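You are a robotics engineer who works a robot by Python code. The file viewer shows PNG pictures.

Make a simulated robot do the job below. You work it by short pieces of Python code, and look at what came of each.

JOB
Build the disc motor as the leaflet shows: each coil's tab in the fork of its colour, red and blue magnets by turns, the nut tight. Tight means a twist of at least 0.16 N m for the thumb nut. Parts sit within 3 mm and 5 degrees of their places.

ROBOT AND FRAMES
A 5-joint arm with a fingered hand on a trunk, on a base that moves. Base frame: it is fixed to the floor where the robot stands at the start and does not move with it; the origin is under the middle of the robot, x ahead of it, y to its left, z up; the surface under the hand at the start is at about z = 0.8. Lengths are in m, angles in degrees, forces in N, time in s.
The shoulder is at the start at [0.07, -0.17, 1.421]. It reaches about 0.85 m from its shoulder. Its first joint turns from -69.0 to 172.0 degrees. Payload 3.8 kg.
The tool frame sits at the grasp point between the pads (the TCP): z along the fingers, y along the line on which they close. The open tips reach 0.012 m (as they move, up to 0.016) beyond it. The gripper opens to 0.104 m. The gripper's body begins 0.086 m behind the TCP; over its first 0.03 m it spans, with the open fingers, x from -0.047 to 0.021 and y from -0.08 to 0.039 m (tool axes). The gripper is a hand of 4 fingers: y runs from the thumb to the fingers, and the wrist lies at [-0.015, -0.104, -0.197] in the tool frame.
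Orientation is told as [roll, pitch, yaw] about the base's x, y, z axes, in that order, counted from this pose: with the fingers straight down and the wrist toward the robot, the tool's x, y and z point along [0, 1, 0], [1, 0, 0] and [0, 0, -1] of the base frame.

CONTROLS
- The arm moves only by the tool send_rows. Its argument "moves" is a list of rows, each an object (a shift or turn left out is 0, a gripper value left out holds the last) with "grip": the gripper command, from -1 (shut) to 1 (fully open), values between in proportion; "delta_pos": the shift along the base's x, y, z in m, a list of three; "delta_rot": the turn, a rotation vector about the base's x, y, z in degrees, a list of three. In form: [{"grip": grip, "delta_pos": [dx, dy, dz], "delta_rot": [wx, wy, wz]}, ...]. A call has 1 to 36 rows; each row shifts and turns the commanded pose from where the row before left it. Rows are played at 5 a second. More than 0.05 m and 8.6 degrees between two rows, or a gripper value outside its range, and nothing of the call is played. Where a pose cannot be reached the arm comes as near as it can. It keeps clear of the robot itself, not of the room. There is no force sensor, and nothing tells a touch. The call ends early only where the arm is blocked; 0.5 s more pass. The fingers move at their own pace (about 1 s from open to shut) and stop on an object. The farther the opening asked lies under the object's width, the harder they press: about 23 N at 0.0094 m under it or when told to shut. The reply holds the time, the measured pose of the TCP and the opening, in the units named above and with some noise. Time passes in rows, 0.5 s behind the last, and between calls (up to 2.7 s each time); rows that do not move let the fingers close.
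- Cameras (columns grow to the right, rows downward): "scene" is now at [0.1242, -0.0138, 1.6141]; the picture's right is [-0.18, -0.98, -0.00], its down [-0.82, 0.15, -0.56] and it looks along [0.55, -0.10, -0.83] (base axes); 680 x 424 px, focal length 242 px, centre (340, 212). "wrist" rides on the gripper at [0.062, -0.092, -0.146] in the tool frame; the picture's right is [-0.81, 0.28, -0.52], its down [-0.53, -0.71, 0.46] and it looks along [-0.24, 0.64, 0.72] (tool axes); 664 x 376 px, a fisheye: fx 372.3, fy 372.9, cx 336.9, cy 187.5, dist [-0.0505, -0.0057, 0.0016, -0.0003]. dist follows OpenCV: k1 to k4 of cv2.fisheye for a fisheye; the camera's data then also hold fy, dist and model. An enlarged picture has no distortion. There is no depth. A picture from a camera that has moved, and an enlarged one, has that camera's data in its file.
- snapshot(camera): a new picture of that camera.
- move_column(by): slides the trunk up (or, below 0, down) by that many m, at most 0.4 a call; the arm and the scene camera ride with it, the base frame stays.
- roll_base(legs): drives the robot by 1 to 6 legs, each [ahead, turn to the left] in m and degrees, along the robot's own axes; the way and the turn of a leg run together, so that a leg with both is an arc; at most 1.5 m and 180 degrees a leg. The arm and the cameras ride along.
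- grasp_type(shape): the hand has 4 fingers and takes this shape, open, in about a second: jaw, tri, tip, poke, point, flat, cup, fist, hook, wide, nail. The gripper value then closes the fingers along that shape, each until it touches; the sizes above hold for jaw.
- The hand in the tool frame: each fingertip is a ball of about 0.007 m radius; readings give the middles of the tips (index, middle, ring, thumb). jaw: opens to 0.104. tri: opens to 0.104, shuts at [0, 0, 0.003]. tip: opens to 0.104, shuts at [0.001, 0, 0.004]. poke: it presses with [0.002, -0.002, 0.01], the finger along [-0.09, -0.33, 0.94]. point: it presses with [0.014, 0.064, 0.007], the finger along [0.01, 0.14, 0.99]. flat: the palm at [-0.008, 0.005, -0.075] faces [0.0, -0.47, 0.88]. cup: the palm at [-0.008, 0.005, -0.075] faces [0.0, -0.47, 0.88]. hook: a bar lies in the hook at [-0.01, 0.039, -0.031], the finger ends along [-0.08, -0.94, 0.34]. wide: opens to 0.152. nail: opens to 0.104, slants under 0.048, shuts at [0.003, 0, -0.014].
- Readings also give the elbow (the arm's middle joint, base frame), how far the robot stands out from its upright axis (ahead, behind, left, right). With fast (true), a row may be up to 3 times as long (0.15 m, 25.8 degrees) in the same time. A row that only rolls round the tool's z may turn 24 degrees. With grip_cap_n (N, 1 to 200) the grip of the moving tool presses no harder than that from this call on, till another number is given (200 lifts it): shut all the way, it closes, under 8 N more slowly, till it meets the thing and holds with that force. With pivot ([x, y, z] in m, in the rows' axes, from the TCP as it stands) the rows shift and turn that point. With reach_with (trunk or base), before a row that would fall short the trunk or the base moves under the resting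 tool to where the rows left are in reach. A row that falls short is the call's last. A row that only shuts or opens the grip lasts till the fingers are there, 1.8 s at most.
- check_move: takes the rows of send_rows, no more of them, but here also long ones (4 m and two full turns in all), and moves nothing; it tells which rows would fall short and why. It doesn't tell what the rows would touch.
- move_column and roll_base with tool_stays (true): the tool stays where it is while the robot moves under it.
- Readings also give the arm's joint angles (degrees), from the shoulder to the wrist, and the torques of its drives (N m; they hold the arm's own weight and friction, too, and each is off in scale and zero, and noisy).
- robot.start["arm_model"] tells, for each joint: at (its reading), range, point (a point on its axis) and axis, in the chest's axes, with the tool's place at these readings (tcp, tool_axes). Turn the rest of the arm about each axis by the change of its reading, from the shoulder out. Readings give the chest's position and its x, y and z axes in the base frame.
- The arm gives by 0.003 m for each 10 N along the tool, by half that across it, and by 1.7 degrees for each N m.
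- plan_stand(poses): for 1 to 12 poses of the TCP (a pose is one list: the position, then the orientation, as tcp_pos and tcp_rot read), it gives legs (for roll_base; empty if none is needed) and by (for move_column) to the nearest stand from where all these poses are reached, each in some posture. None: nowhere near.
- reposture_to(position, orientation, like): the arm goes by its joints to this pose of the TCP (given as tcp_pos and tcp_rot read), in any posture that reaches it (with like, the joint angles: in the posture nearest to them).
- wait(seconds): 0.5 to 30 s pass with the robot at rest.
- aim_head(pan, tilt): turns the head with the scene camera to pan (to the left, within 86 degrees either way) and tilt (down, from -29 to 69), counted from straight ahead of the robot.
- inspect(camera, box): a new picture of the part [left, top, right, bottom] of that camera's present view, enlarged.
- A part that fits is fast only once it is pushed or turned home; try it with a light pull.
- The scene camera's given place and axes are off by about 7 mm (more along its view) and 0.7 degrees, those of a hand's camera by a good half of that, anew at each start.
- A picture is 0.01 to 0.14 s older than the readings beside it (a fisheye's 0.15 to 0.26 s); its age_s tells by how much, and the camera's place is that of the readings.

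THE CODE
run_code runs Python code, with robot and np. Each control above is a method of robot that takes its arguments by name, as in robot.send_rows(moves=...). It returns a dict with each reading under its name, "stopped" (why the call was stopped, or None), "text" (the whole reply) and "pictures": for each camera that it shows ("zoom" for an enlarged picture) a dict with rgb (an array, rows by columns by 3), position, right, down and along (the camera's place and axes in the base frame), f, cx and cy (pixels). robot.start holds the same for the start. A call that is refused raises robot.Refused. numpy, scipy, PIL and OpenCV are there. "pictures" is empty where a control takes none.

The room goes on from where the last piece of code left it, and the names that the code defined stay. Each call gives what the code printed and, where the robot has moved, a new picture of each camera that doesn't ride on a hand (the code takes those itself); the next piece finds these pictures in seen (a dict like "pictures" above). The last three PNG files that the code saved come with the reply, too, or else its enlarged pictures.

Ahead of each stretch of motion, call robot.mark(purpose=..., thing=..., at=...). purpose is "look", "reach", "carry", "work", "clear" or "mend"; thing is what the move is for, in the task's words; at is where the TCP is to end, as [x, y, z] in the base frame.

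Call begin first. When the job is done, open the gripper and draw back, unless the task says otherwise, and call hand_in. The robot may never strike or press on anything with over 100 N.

Request:
begin()

```text
The code runs in /workdir/runs/start0.
clock: 0.0
tcp_pos: [0.4362, -0.4446, 1.0286]
tcp_rot: [0.1, 0.0, 0.0]
gripper_width: 0.1038
shape: jaw
fingertips: [[0.0061, 0.0578, 0.0031], [-0.0105, 0.0582, 0.0046], [-0.0278, 0.0592, 0.0002], [0.0004, -0.0599, 0.0016]]
joint angles: [-53.0, 107.4, 0.0, 103.1, 0.0, -13.1, 107.4]
joint torques: [10.55, 7.07, -0.73, -0.9, 0.1, -0.19, -0.05]
elbow: [0.1698, -0.4945, 1.458]
trunk travel left (down, up): [-0.873, 0.067]
robot x, y, heading: [-0.0001, -0.0029, 0.3]
stands out: [0.511, 0.272, 0.309, 0.562]
chest position: [0.0002, -0.0003, 1.4215]
chest axes: [[1.0, 0.0, 0.0], [0.0, 1.0, 0.0003], [0.0, -0.0003, 1.0]]
head pan, tilt: [-10.2, 56.2]
at 0 s; pictures: scene
```

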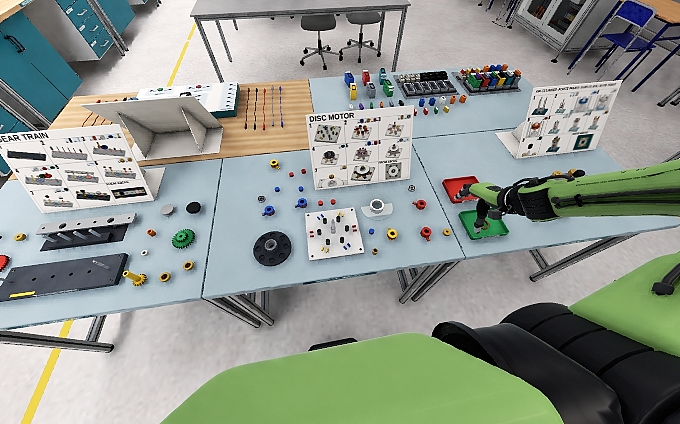

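```python
import numpy as np, cv2
from PIL import Image
print({k:v for k,v in robot.start.items() if k not in ('pictures','text')})
p=robot.start['pictures']['scene']; print({k:v for k,v in p.items() if k!='rgb'})
def insp(cam,box,name):
    r=robot.inspect(camera=cam,box=box); z=r['pictures']['zoom']; Image.fromarray(z['rgb']).save(name); print(name,z['rgb'].shape,{k:v for k,v in z.items() if k!='rgb'}); return z
z1=insp('scene',[300,100,420,195],'leaf.png')
z2=insp('scene',[240,150,460,290],'parts.png')
```

```text
{'stopped': None, 'clock': 0.0, 'tcp_pos': [0.4362, -0.4446, 1.0286], 'tcp_rot': [0.1, 0.0, 0.0], 'gripper_width': 0.1038, 'shape': 'jaw', 'fingertips': [[0.0061, 0.0578, 0.0031], [-0.0105, 0.0582, 0.0046], [-0.0278, 0.0592, 0.0002], [0.0004, -0.0599, 0.0016]], 'joint angles': [-53.0, 107.4, 0.0, 103.1, 0.0, -13.1, 107.4], 'joint torques': [10.55, 7.07, -0.73, -0.9, 0.1, -0.19, -0.05], 'elbow': [0.1698, -0.4945, 1.458], 'trunk travel left (down, up)': [-0.873, 0.067], 'robot x, y, heading': [-0.0001, -0.0029, 0.3], 'stands out': [0.511, 0.272, 0.309, 0.562], 'chest position': [0.0002, -0.0003, 1.4215], 'chest axes': [[1.0, 0.0, 0.0], [0.0, 1.0, 0.0003], [0.0, -0.0003, 1.0]], 'head pan, tilt': [-10.2, 56.2], 'arm_model': {'at': [-53.0, 107.37, 0.0, 103.13, 0.0, -13.13, 107.36], 'range': [[-66.0, 170.0], [-23.0, 147.0], [0.0, 0.0], [2.0, 144.0], [0.0, 0.0], [-115.0, 115.0], [-172.0, 172.0]], 'point': [[0.0699, -0.1, 0.0001], [0.0699, -0.1692, 0.0001], [0.0942, -0.2664, 0.0184], [0.1687, -0.4932, 0.0375], [0.2279, -0.5011, -0.0369], [0.3305, -0.4594, -0.1947], [0.3636, -0.4594, -0.2386]], 'axis': [[0.0, -1.0, 0.0003], [-0.6019, 0.0002, 0.7986], [0.0, 0.0, 0.0], [0.7622, 0.2986, 0.5744], [0.0, 0.0, 0.0], [0.7622, 0.2986, 0.5744], [0.6019, -0.0002, -0.7986]], 'slides':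 [False, False, False, False, False, False, False], 'tcp': [0.4349, -0.4444, -0.3919], 'tool_axes': [[-0.0001, 1.0, -0.0004], [1.0, 0.0001, 0.0001], [0.0001, -0.0004, -1.0]]}}
{'position': array([ 0.1242, -0.0138,  1.6141]), 'right': array([-1.768e-01, -9.842e-01, -3.000e-04]), 'down': array([-0.8181,  0.1471, -0.5559]), 'along': array([ 0.5472, -0.0981, -0.8313]), 'f': 242.3, 'cx': 340.0, 'cy': 212.0, 'age_s': 0.039}
leaf.png (424, 680, 3) {'position': array([ 0.1242, -0.0138,  1.6141]), 'right': array([-1.768e-01, -9.842e-01, -3.000e-04]), 'down': array([-0.8181,  0.1471, -0.5559]), 'along': array([ 0.5472, -0.0981, -0.8313]), 'f': 1081.2, 'cx': 250.7, 'cy': 499.9, 'age_s': 0.039}
parts.png (424, 680, 3) {'position': array([ 0.1242, -0.0138,  1.6141]), 'right': array([-1.768e-01, -9.842e-01, -3.000e-04]), 'down': array([-0.8181,  0.1471, -0.5559]), 'along': array([ 0.5472, -0.0981, -0.8313]), 'f': 733.7, 'cx': 309.7, 'cy': 187.8, 'age_s': 0.039}
at 0 s; pictures: leaf.png, parts.png
```

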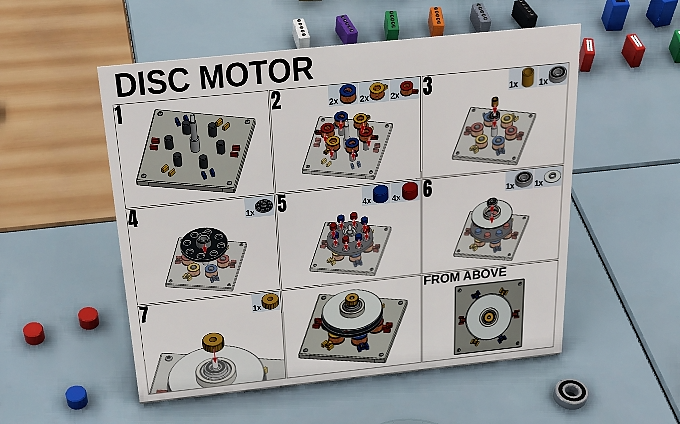

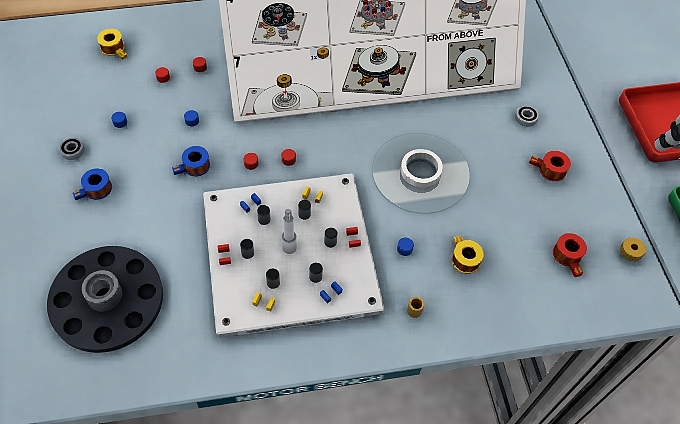

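```python
def insp(cam,box,name=None,scale=1):
    r=robot.inspect(camera=cam,box=box); z=r['pictures']['zoom']
    if name:
        im=Image.fromarray(z['rgb'])
        if scale!=1: im=im.resize((int(im.width*scale),int(im.height*scale)),Image.LANCZOS)
        im.save(name)
    return z
z=insp('scene',[308,112,378,156],'l1.png',2)
z=insp('scene',[350,108,420,152],'l2.png',2)
z=insp('scene',[312,138,392,190],'l3.png',2)
print(z['f'])
```

```text
1975.3
at 0 s; pictures: l1.png, l2.png, l3.png
```

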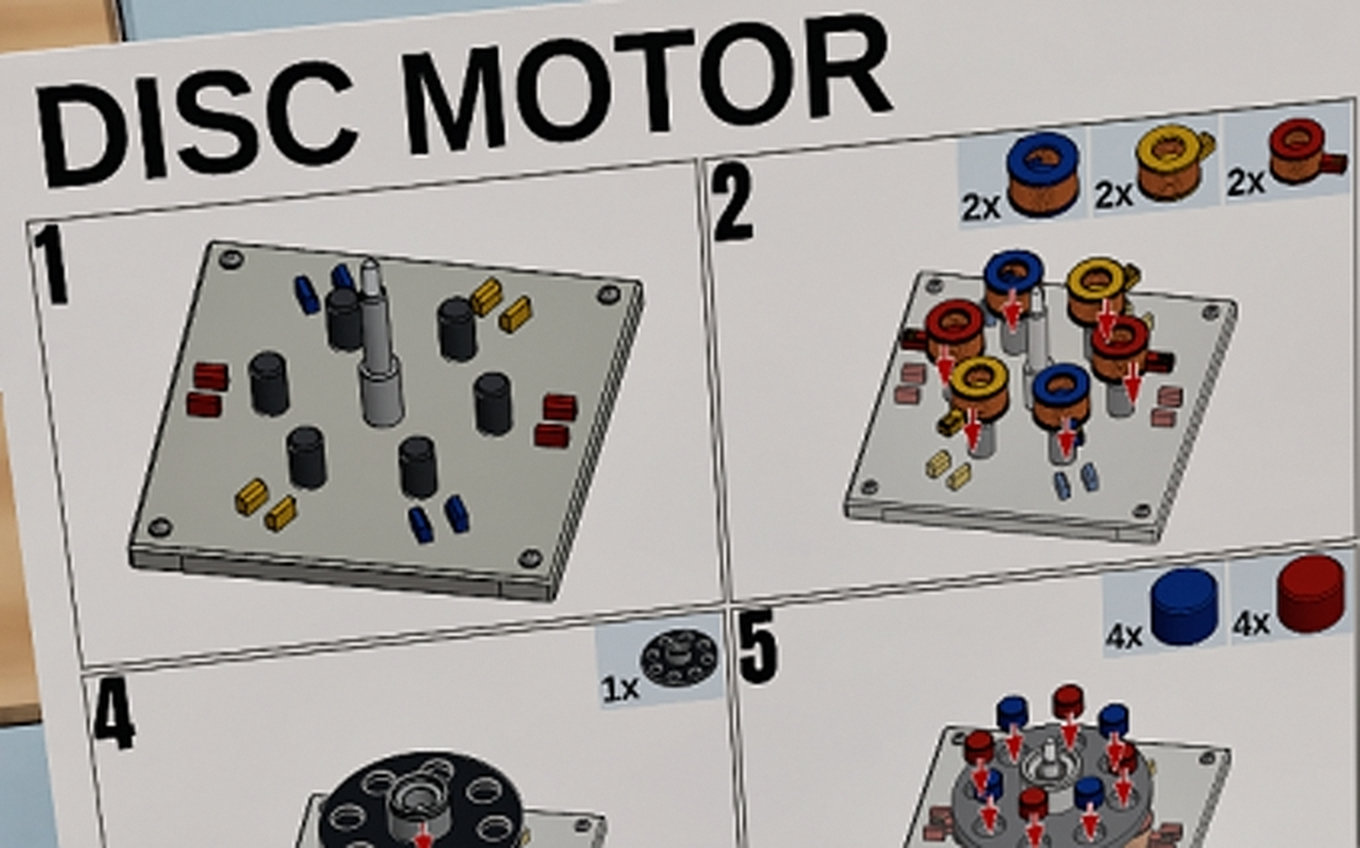

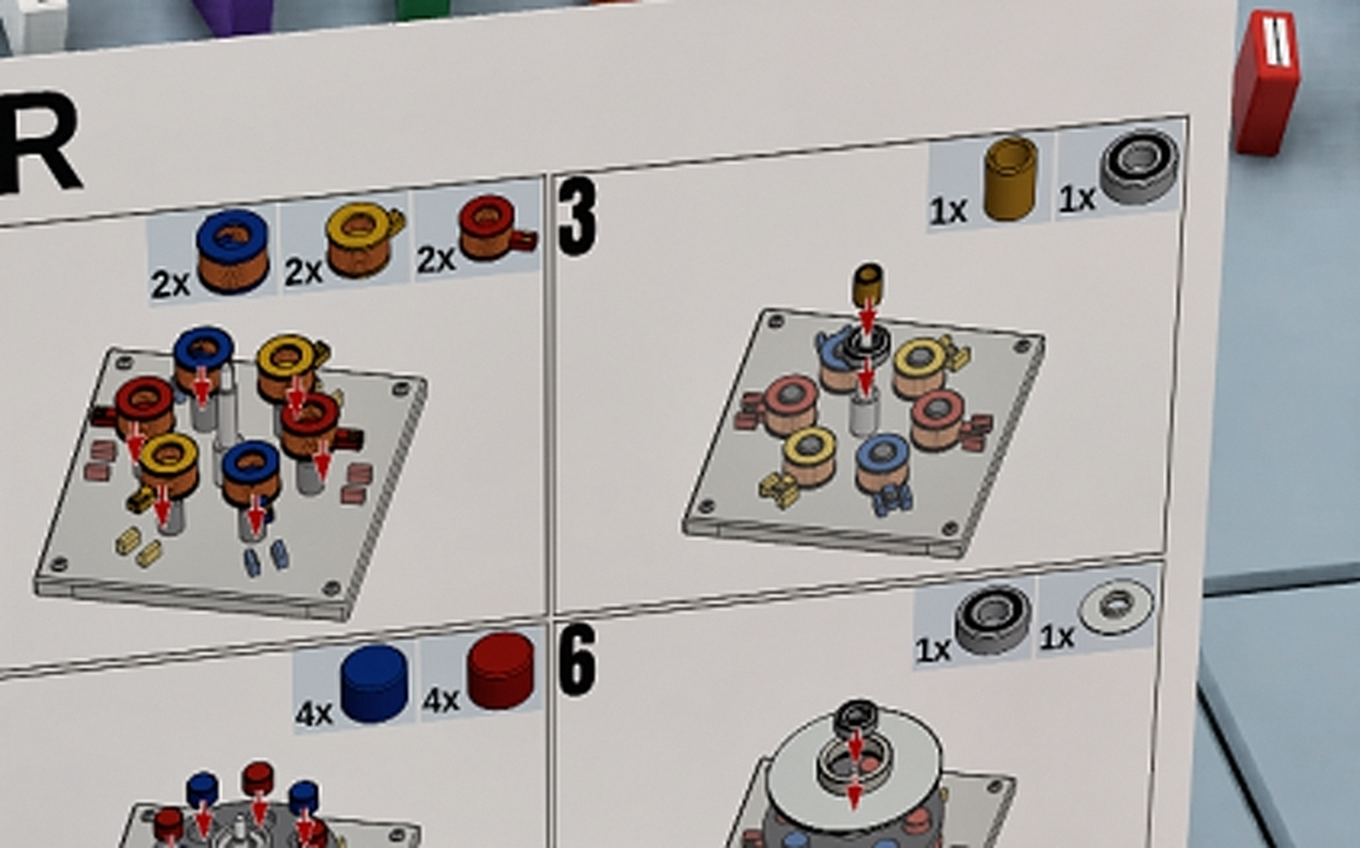

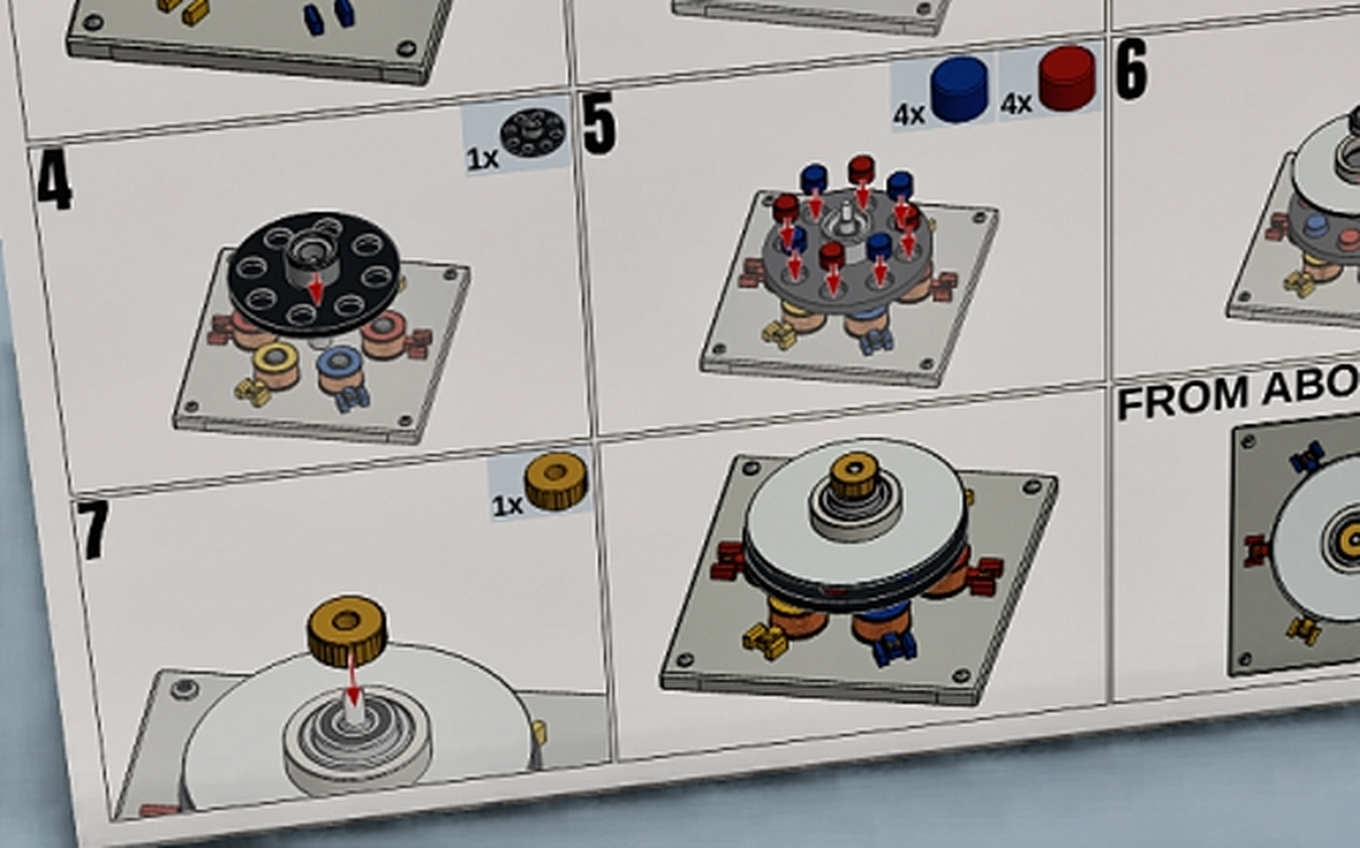

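```python
z=insp('scene',[360,135,430,185],'l1.png',2)
z=insp('scene',[296,204,376,264],'l2.png',2)
z=insp('scene',[245,152,325,222],'l3.png',2)
```

```text
at 0 s; pictures: l1.png, l2.png, l3.png
```

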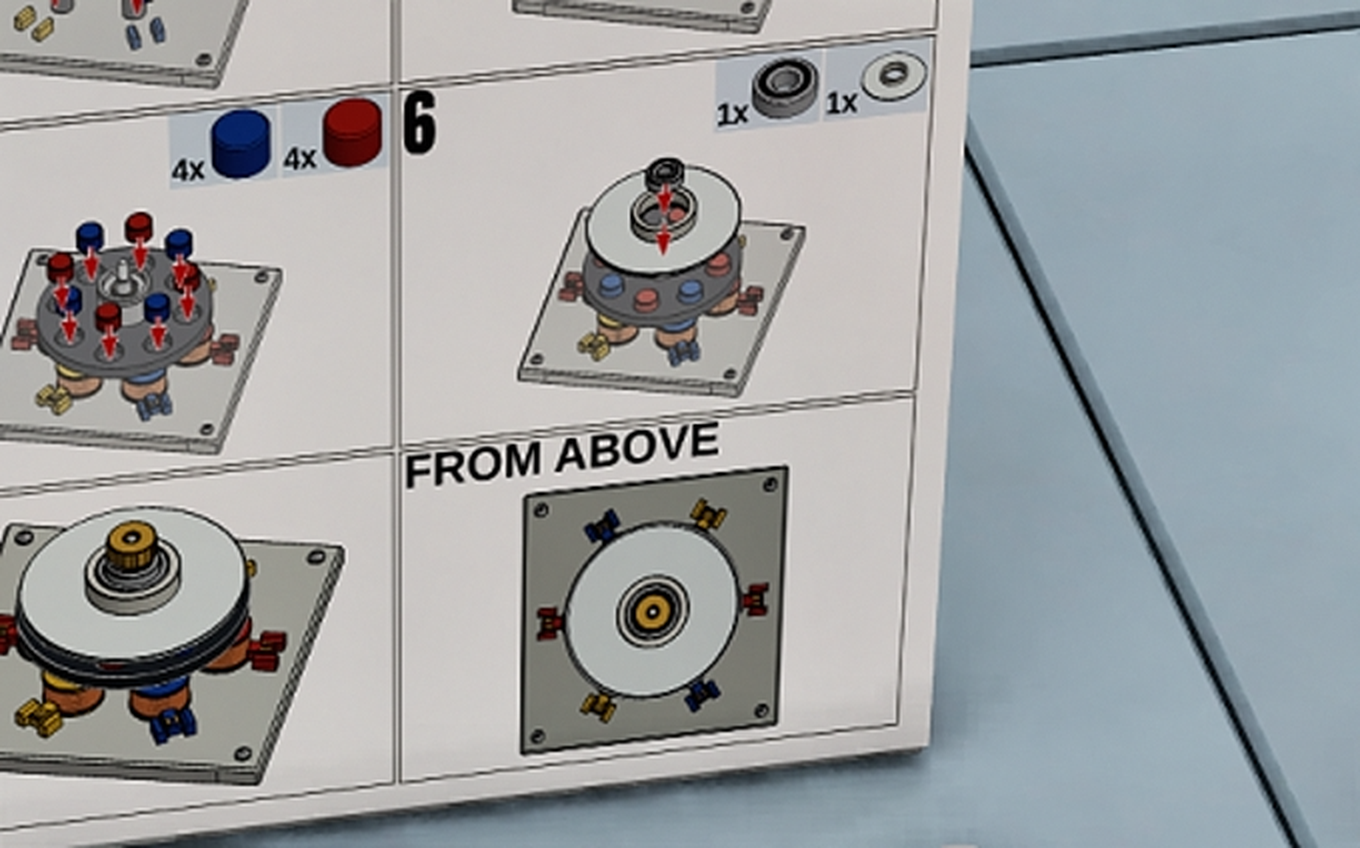

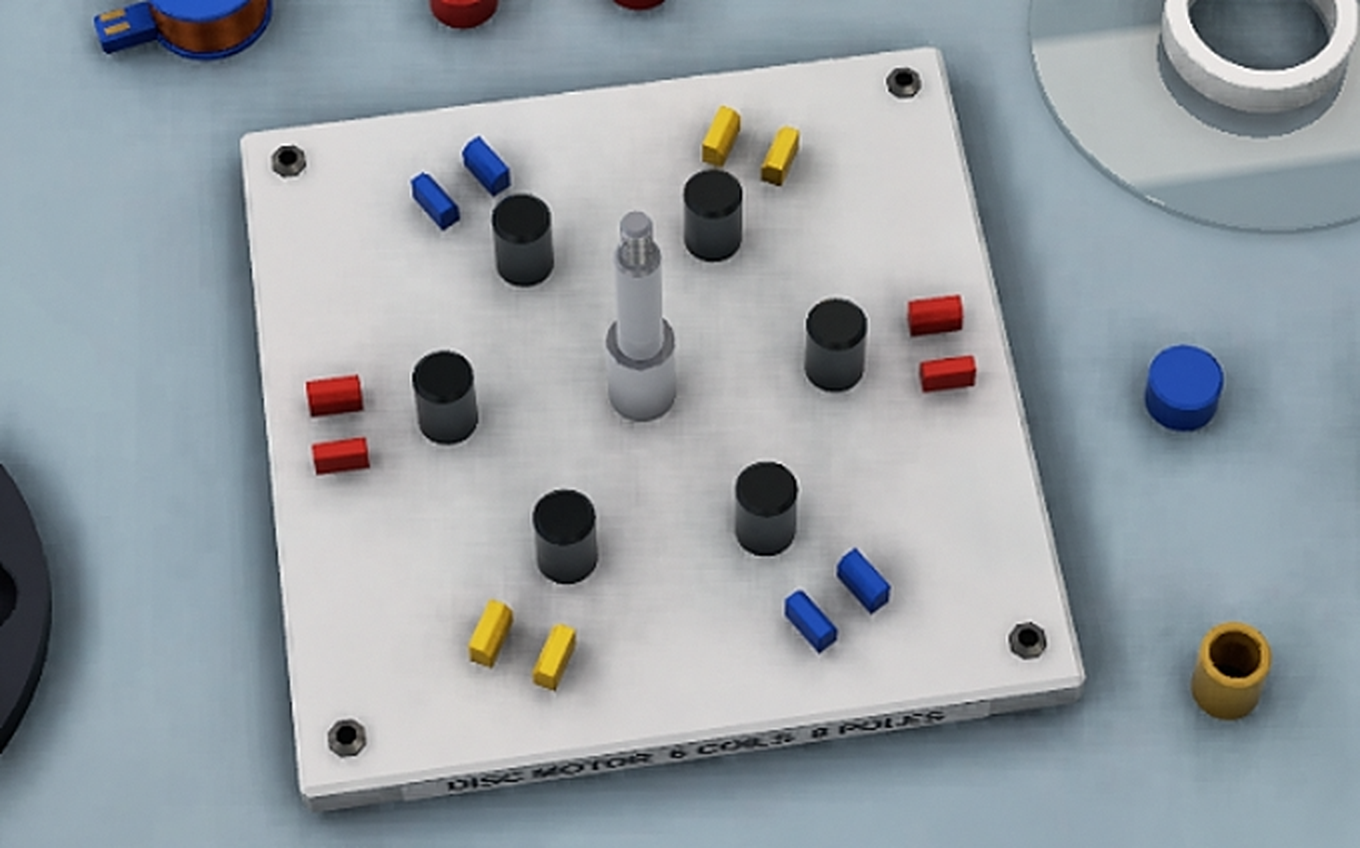

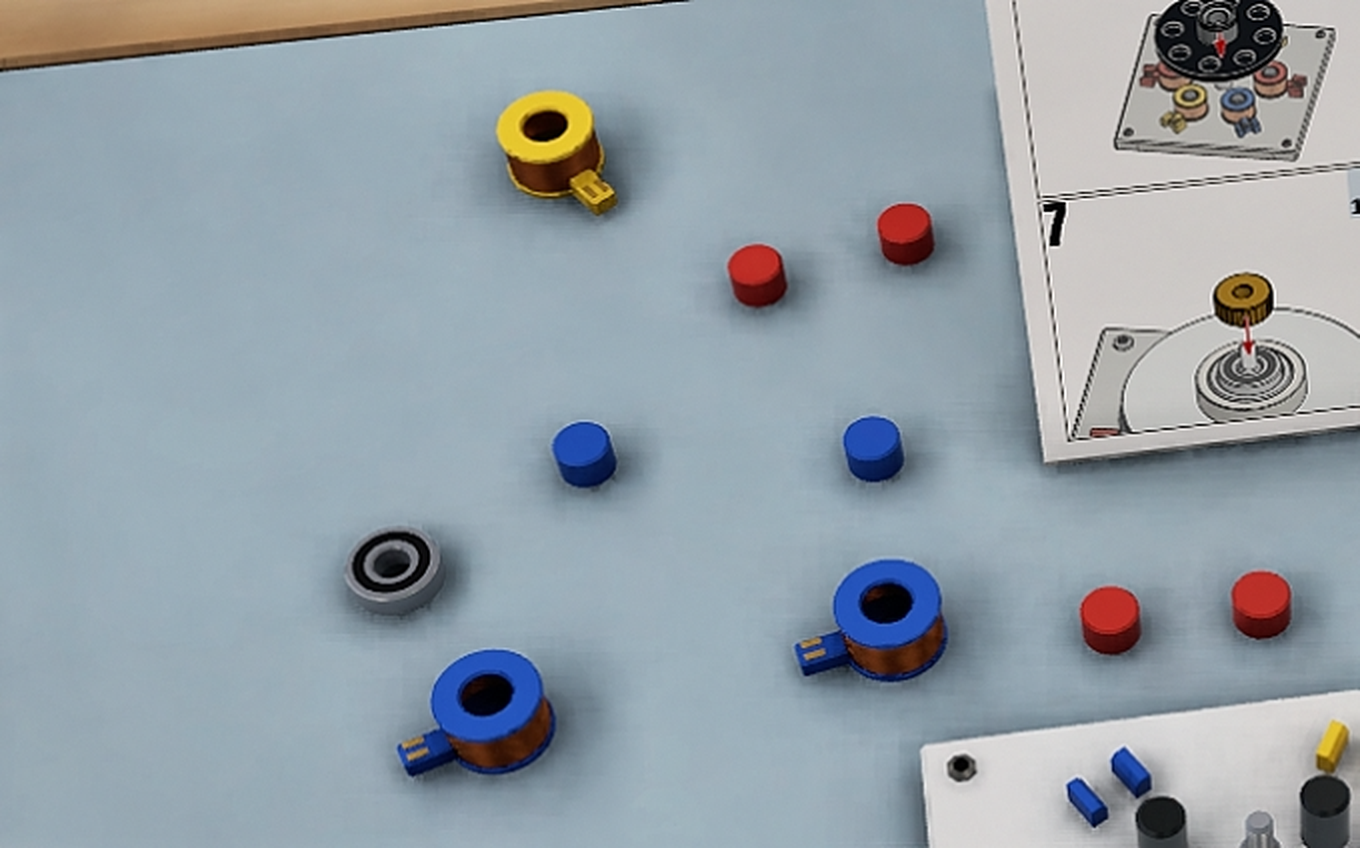

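```python
z=insp('scene',[240,222,320,272],'l1.png',2)
z=insp('scene',[355,175,435,225],'l2.png',2)
z=insp('scene',[360,212,460,262],'l3.png',2)
```

```text
at 0 s; pictures: l1.png, l2.png, l3.png
```

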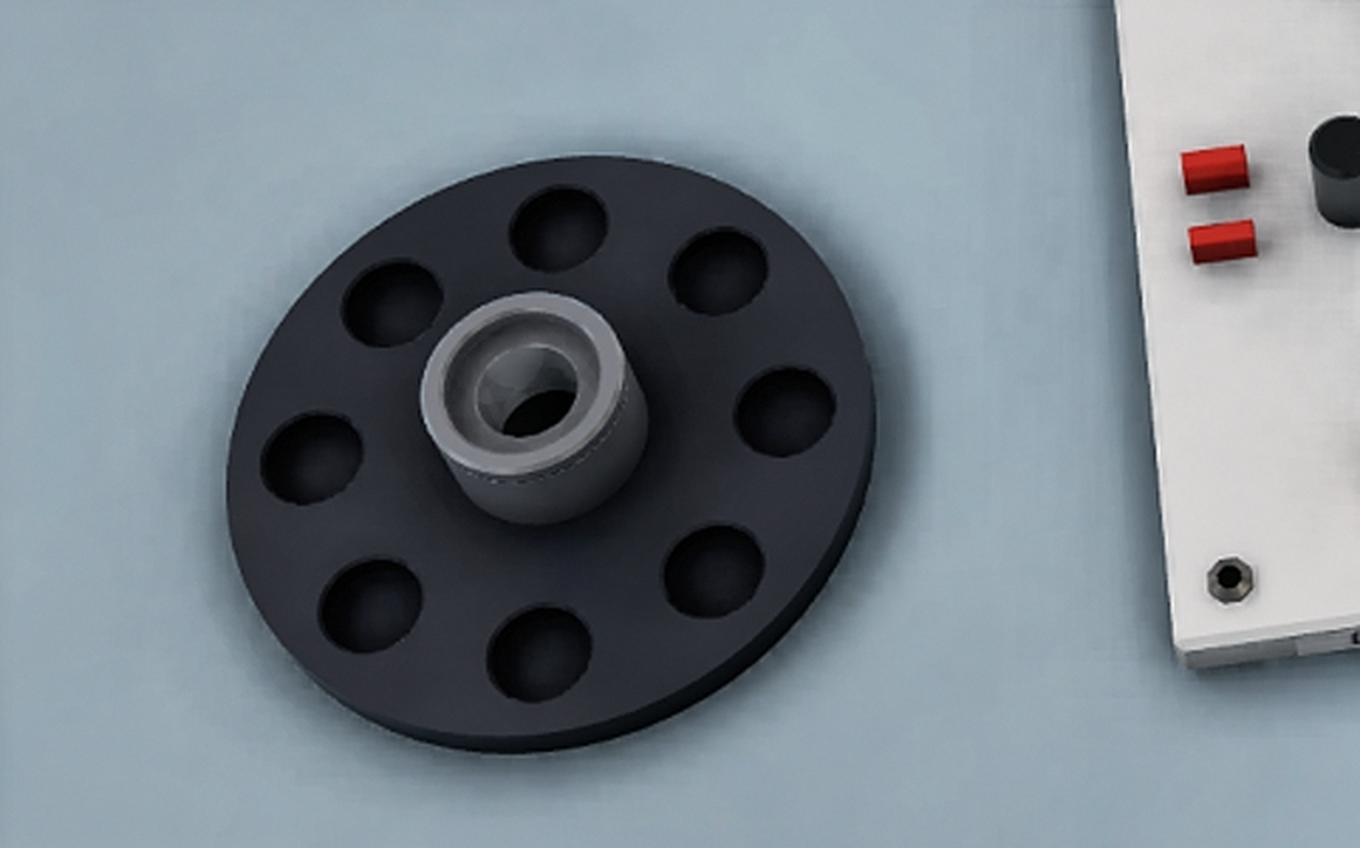

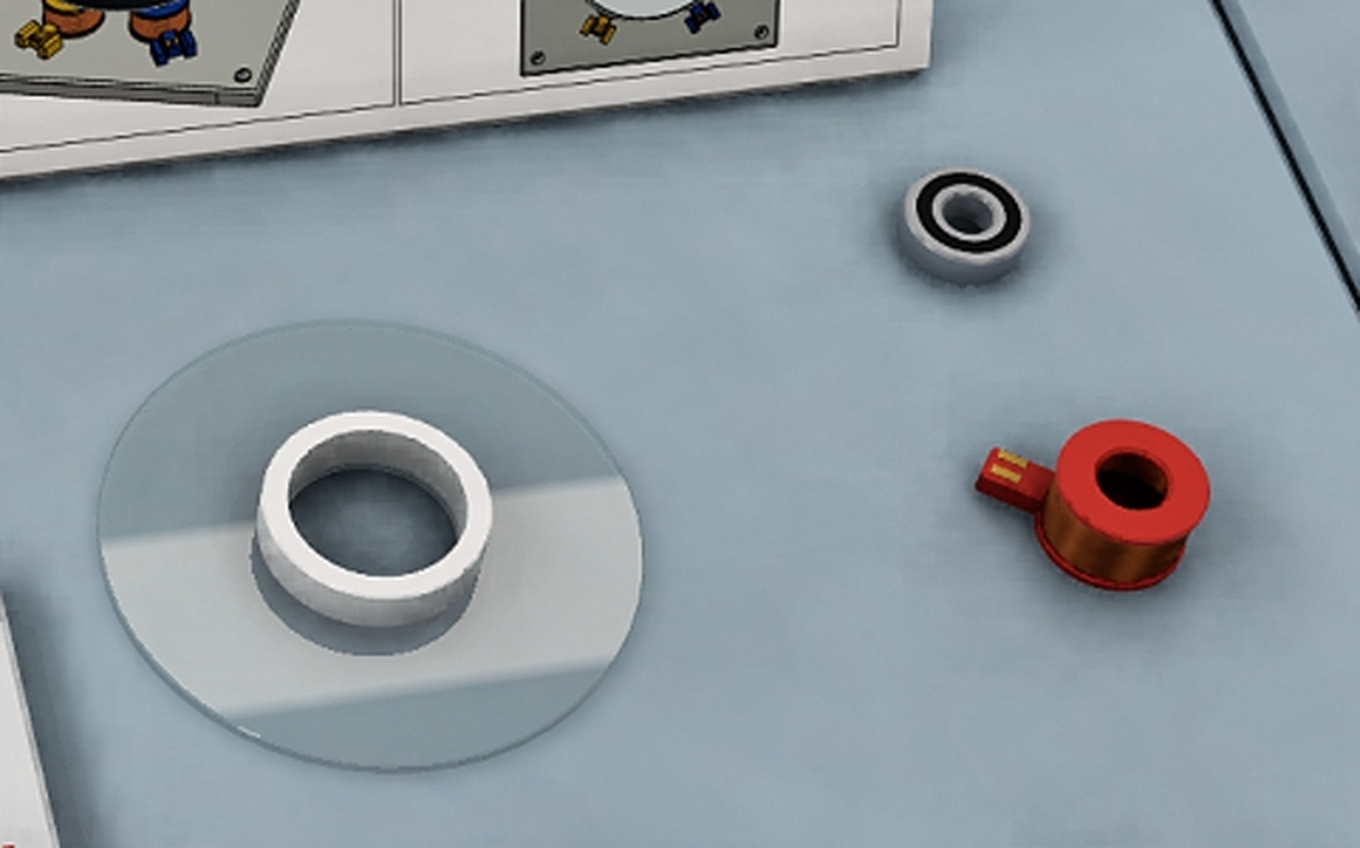

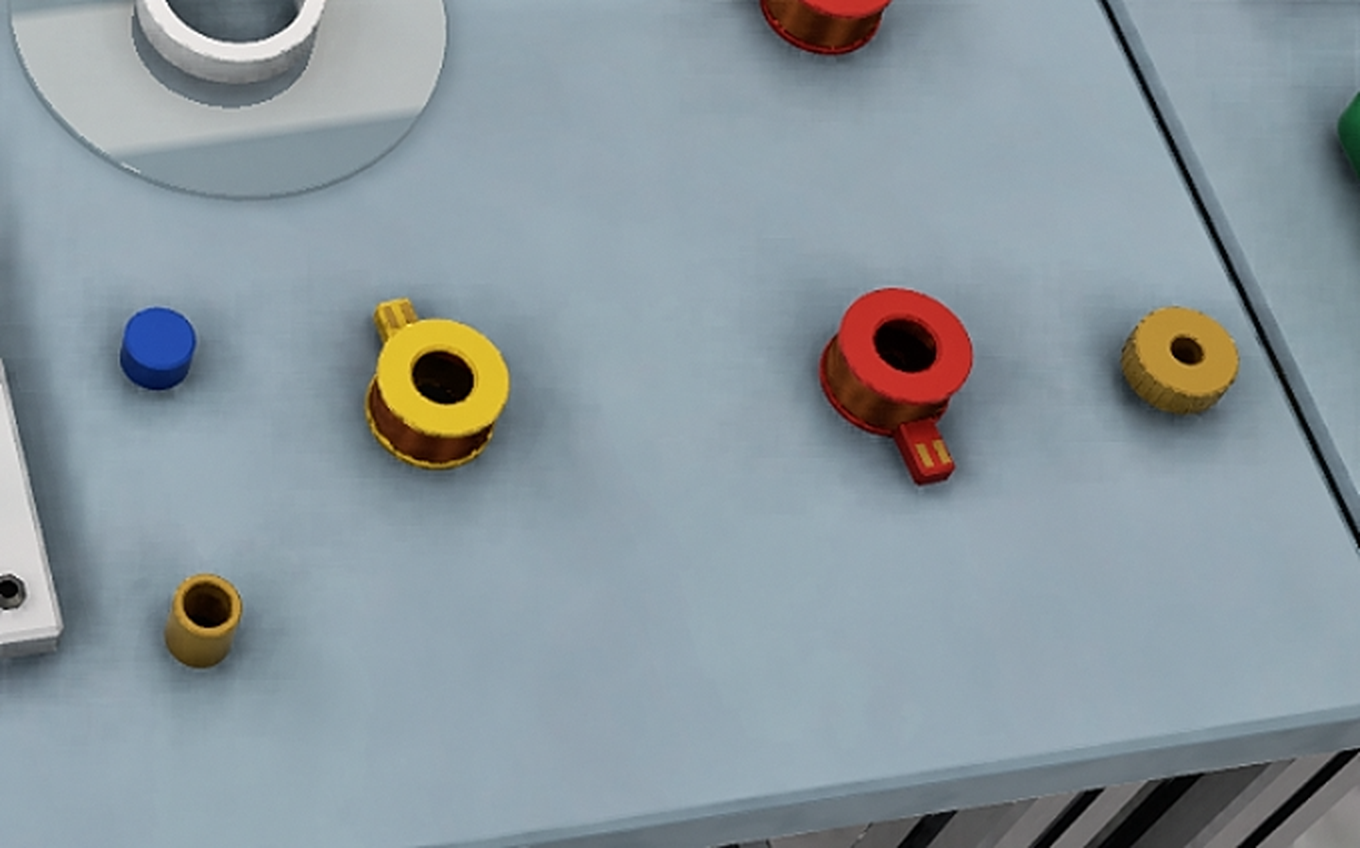

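```python
z=insp('scene',[195,130,345,300],'l1.png',2)
z=insp('scene',[330,100,520,280],'l2.png',2)
r=robot.snapshot(camera='wrist'); w=r['pictures']['wrist']; print({k:v for k,v in w.items() if k!='rgb'})
Image.fromarray(w['rgb']).resize((1328,752),Image.LANCZOS).save('l3.png')
```

```text
{'position': array([ 0.3422, -0.3819,  1.1739]), 'right': array([ 0.275 , -0.8097,  0.5185]), 'down': array([-0.7135, -0.5333, -0.4544]), 'along': array([ 0.6445, -0.245 , -0.7243]), 'f': 372.3, 'cx': 336.9, 'cy': 187.5, 'fy': 372.9, 'dist': array([-0.0505, -0.0057,  0.0016, -0.0003]), 'model': 'fisheye', 'age_s': 0.222}
at 0 s; pictures: l1.png, l2.png, l3.png
```

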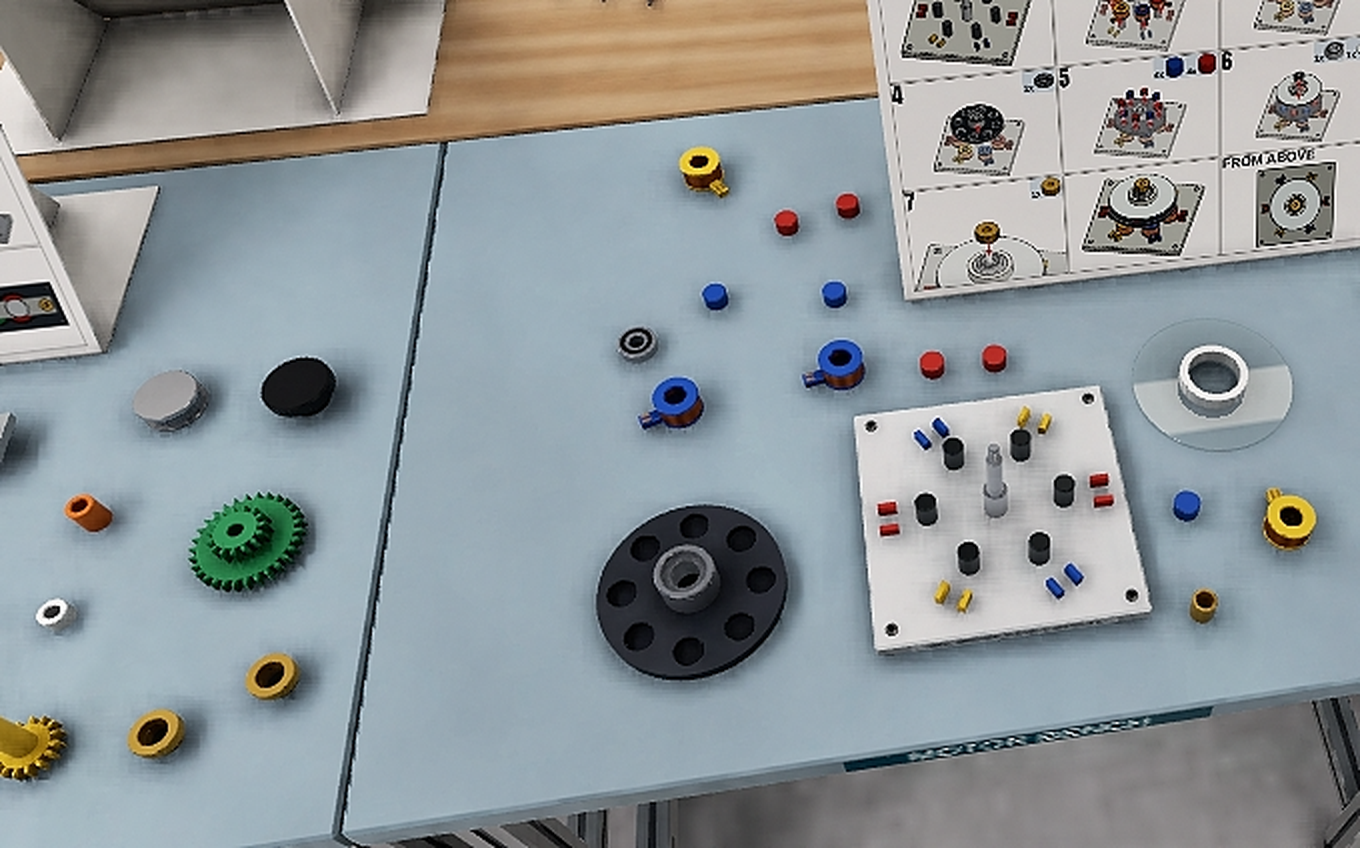

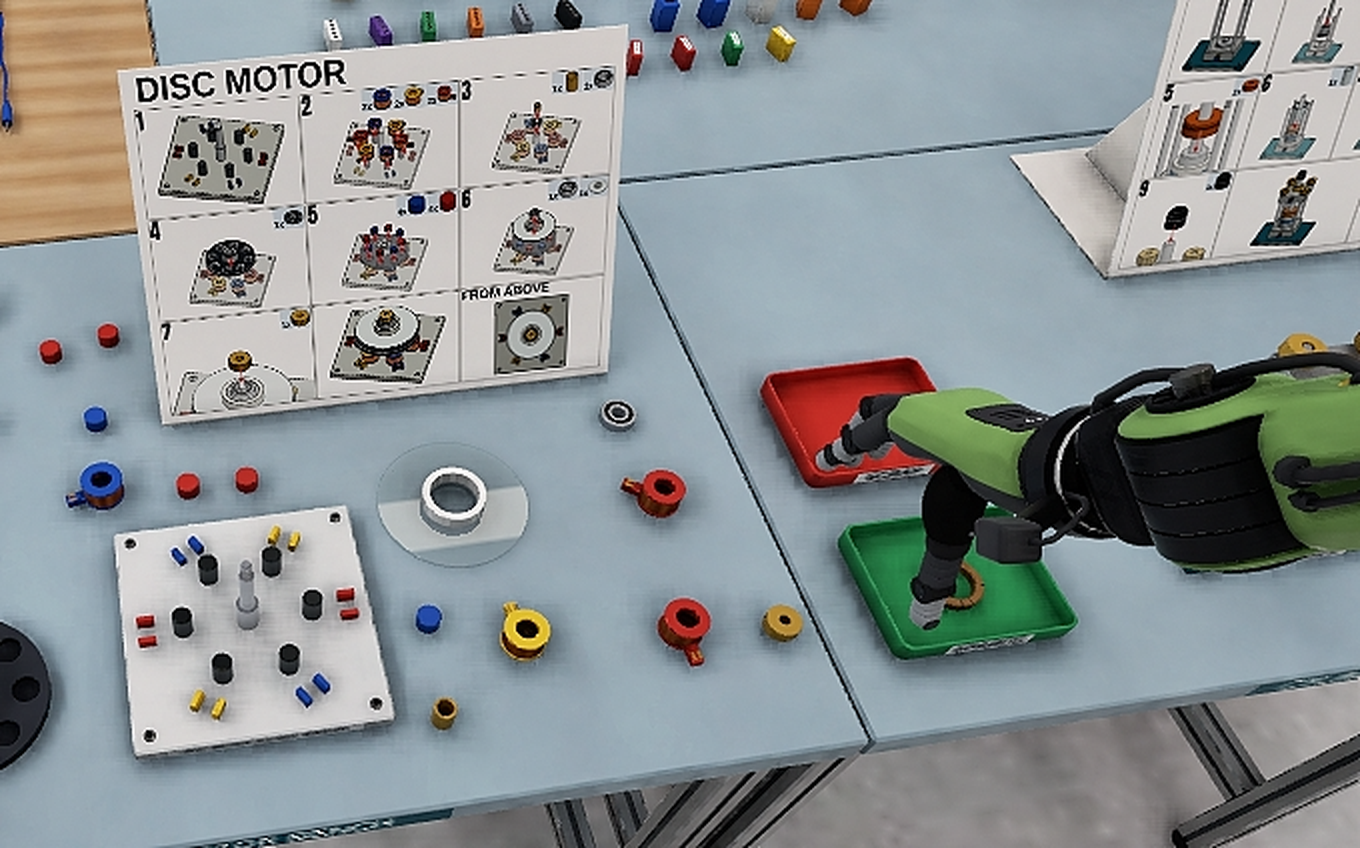

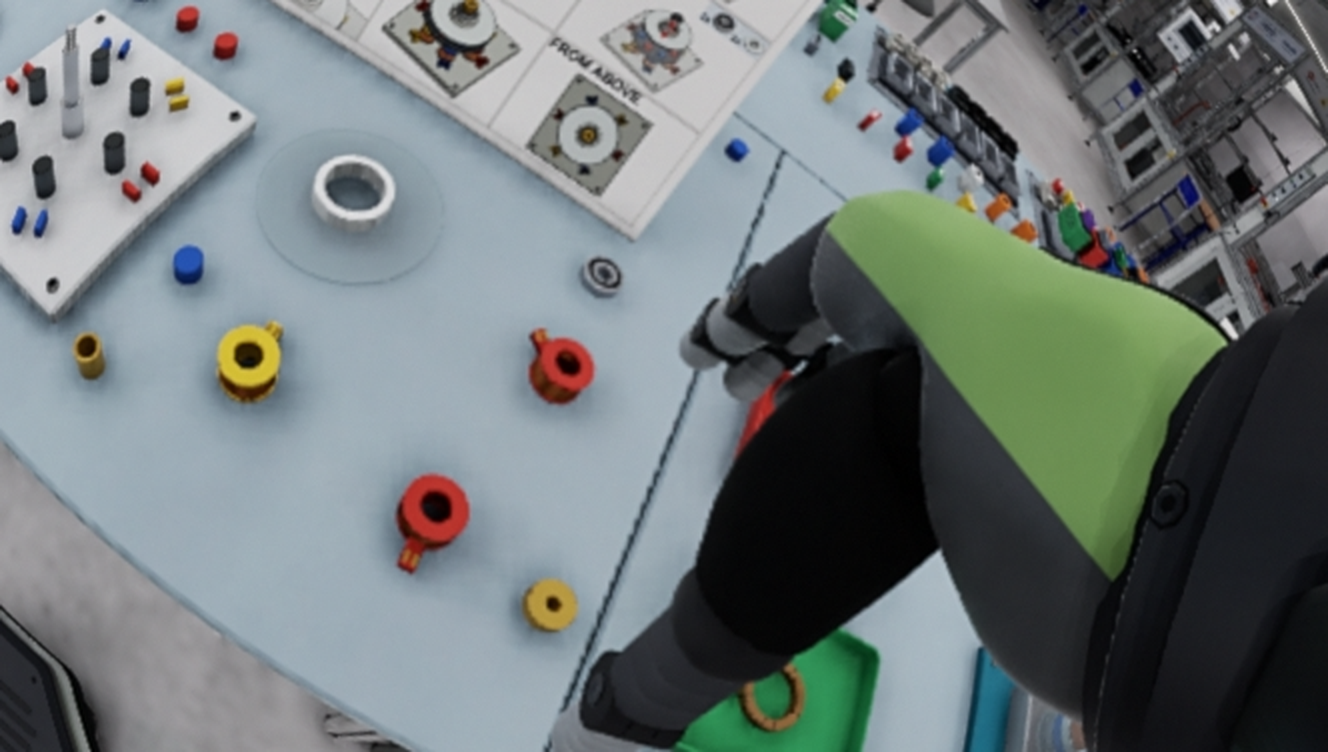

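```python
import time
from scipy.spatial.transform import Rotation as Rot
from scipy.optimize import least_squares
AM=robot.start['arm_model']
R0=np.array([[0,1,0],[1,0,0],[0,0,-1.]]).T
def rpy2R(rpy): return Rot.from_euler('xyz',rpy,degrees=True).as_matrix()@R0
def R2rpy(R): return Rot.from_matrix(R@R0.T).as_euler('xyz',degrees=True)
IDX=[0,1,3,5,6]
AX=np.array(AM['axis'])[IDX]; AX/=np.linalg.norm(AX,axis=1)[:,None]; PT=np.array(AM['point'])[IDX]; Q0=np.array(AM['at'])[IDX]; RNG=np.array(AM['range'])[IDX]
T0=np.array(AM['tcp']); TA=np.array(AM['tool_axes']).T
def fk(q,full=False):
    R=np.eye(3); t=np.zeros(3); pts=[]
    for i in range(5):
        pts.append(R@PT[i]+t)
        Ri=Rot.from_rotvec(AX[i]*np.radians(q[i]-Q0[i])).as_matrix()
        t=R@(PT[i]-Ri@PT[i])+t; R=R@Ri
    if full: return R@T0+t,R@TA,pts
    return R@T0+t,R@TA
print(fk(Q0))
r=robot.check_move(moves=[{'delta_pos':[0.05,0.38,-0.15]}]); print(r['text']); print({k:v for k,v in r.items() if k!='text'})
for yaw in [-30,0,30,60,90,120]:
    r=robot.plan_stand(poses=[[0.56,-0.06,0.83,0,0,yaw]]); print(yaw,r['text'])
```

```text
(array([ 0.4349, -0.4444, -0.3919]), array([[-1.e-04,  1.e+00,  1.e-04],
       [ 1.e+00,  1.e-04, -4.e-04],
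       [-4.e-04,  1.e-04, -1.e+00]]))
would fall short: row 1 (row 1: the arm can't take that pose from this posture; short by 0.409 m and 0.0 degrees; no clear posture reaches the last pose from here; with reach_with the robot looks for a place from which the rows are in reach)
fingertips at the last pose, as now bent (base frame): [[0.543, -0.059, 0.875], [0.544, -0.076, 0.874], [0.544, -0.093, 0.878], [0.426, -0.065, 0.876]]
{'stopped': None, 'would fall short': "row 1 (row 1: the arm can't take that pose from this posture; short by 0.409 m and 0.0 degrees; no clear posture reaches the last pose from here; with reach_with the robot looks for a place from which the rows are in reach)", 'fingertips at the last pose, as now bent (base frame)': [[0.543, -0.059, 0.875], [0.544, -0.076, 0.874], [0.544, -0.093, 0.878], [0.426, -0.065, 0.876]], 'pictures': {}}
-30 legs: [[0.0, 71.6], [0.2372, 0.0], [0.0, -71.6]]
by: -0.2
0 legs: [[0.0, 45.0], [0.1061, 0.0], [0.0, -30.0]]
by: 0.0
30 legs: [[0.0, 45.0], [-0.1061, 0.0], [0.0, -45.0]]
by: -0.4
60 legs: [[0.0, 71.6], [0.2372, 0.0], [0.0, -71.6]]
by: -0.4
90 legs: [[0.0, 56.3], [0.2704, 0.0], [0.0, -56.3]]
by: -0.3
120 legs: [[0.0, 56.3], [0.2704, 0.0], [0.0, -56.3]]
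by: -0.3
at 0 s; pictures: scene
```

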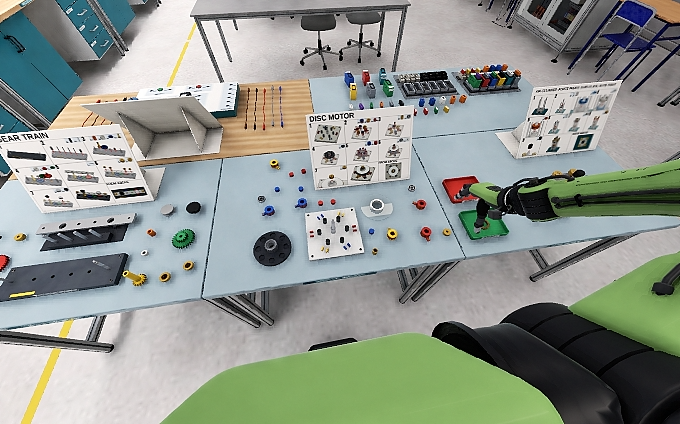

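```python
def camR(c): 
    M=np.array([c['right'],c['down'],c['along']],float).T
    u,s,vt=np.linalg.svd(M); return u@vt
def ray(c,u,v):
    if c.get('model')=='fisheye':
        K=np.array([[c['f'],0,c['cx']],[0,c['fy'],c['cy']],[0,0,1.]])
        x=cv2.fisheye.undistortPoints(np.array([[[u,v]]],float),K,np.array(c['dist'],float))[0,0]
        d=np.array([x[0],x[1],1])
    else: d=np.array([(u-c['cx'])/c['f'],(v-c['cy'])/c['f'],1])
    d=camR(c)@d; return np.array(c['position'],float),d/np.linalg.norm(d)
def proj(c,P):
    P=np.atleast_2d(P); X=(P-np.array(c['position']))@camR(c)
    if c.get('model')=='fisheye':
        r=np.hypot(X[:,0],X[:,1]); th=np.arctan2(r,X[:,2]); k=c['dist']
        td=th*(1+k[0]*th**2+k[1]*th**4+k[2]*th**6+k[3]*th**8)
        return np.stack([c['f']*td*X[:,0]/r+c['cx'],c['fy']*td*X[:,1]/r+c['cy']],1)
    return np.stack([c['f']*X[:,0]/X[:,2]+c['cx'],c['f']*X[:,1]/X[:,2]+c['cy']],1)
def onz(c,u,v,z):
    o,d=ray(c,u,v); return o+d*(z-o[2])/d[2]
def tri(rays):
    A=np.zeros((3,3));b=np.zeros(3)
    for o,d in rays:
        M=np.eye(3)-np.outer(d,d);A+=M;b+=M@o
    P=np.linalg.solve(A,b); return P,[np.linalg.norm(np.cross(P-o,d)) for o,d in rays]
S0=robot.start['pictures']['scene']; W0=w
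pairs={'redcoilA':((421.3,203.3),(283.5,182)),'redcoilB':((426.5,231.6),(218,253)),'nut':((447.2,232.2),(276.5,302)),'yelA':((392.5,233.5),(124.5,177.5)),'bearA':((412.0,187.3),(301.5,136.5)),'shaft':((333.5,219.7),(35.5,15)),'spacer':((375.2,250.6),(44.5,173))}
for k,(a,b) in pairs.items():
    P,e=tri([ray(S0,*a),ray(W0,*b)]); print(k,P.round(4),np.round(e,4))
print('hidden',onz(W0,368.3,73.5,0.81))
print(proj(W0,np.array([[.4362,-.4446,1.0286]])))
for n,uv in dict(leafBL=(315.5,190),leafBR=(410,178.5),tableL=(202,298),tableR=(465,258),backL=(222,159),backR=(412,139)).items(): print(n,onz(S0,*uv,0.8).round(3))
zw=insp('wrist',[0,0,166,170],'l1.png',2); print({k:v for k,v in zw.items() if k!='rgb'},zw['rgb'].shape)
zw2=insp('wrist',[280,20,440,160],'l2.png',2); print({k:v for k,v in zw2.items() if k!='rgb'})
```

```text
redcoilA [ 0.6284 -0.4384  0.8136] [0.0053 0.0053]
redcoilB [ 0.4951 -0.4067  0.8265] [0.0043 0.0043]
nut [ 0.4805 -0.483   0.8244] [0.0041 0.0041]
yelA [ 0.5092 -0.2805  0.8253] [0.0052 0.0052]
bearA [ 0.722  -0.4333  0.8043] [0.0058 0.0058]
shaft [ 0.5585 -0.0691  0.9023] [0.0058 0.0058]
spacer [ 0.4557 -0.201   0.824 ] [0.0042 0.0042]
hidden [ 0.95224581 -0.48160721  0.81      ]
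[[339.48698478 253.37980604]]
leafBL [ 0.791 -0.026  0.8  ]
leafBR [ 0.782 -0.448  0.8  ]
tableL [0.407 0.394 0.8  ]
tableR [ 0.385 -0.516  0.8  ]
backL [1.056 0.387 0.8  ]
backR [ 1.033 -0.547  0.8  ]
{'position': array([ 0.3422, -0.3819,  1.1739]), 'right': array([ 0.275 , -0.8097,  0.5185]), 'down': array([-0.7135, -0.5333, -0.4544]), 'along': array([ 0.6445, -0.245 , -0.7243]), 'f': 524.1, 'cx': 926.5, 'cy': 602.8, 'age_s': 0.222} (664, 664, 3)
{'position': array([ 0.3422, -0.3819,  1.1739]), 'right': array([ 0.275 , -0.8097,  0.5185]), 'down': array([-0.7135, -0.5333, -0.4544]), 'along': array([ 0.6445, -0.245 , -0.7243]), 'f': 1386.4, 'cx': 232.1, 'cy': 733.5, 'age_s': 0.222}
at 0 s; pictures: l1.png, l2.png
```

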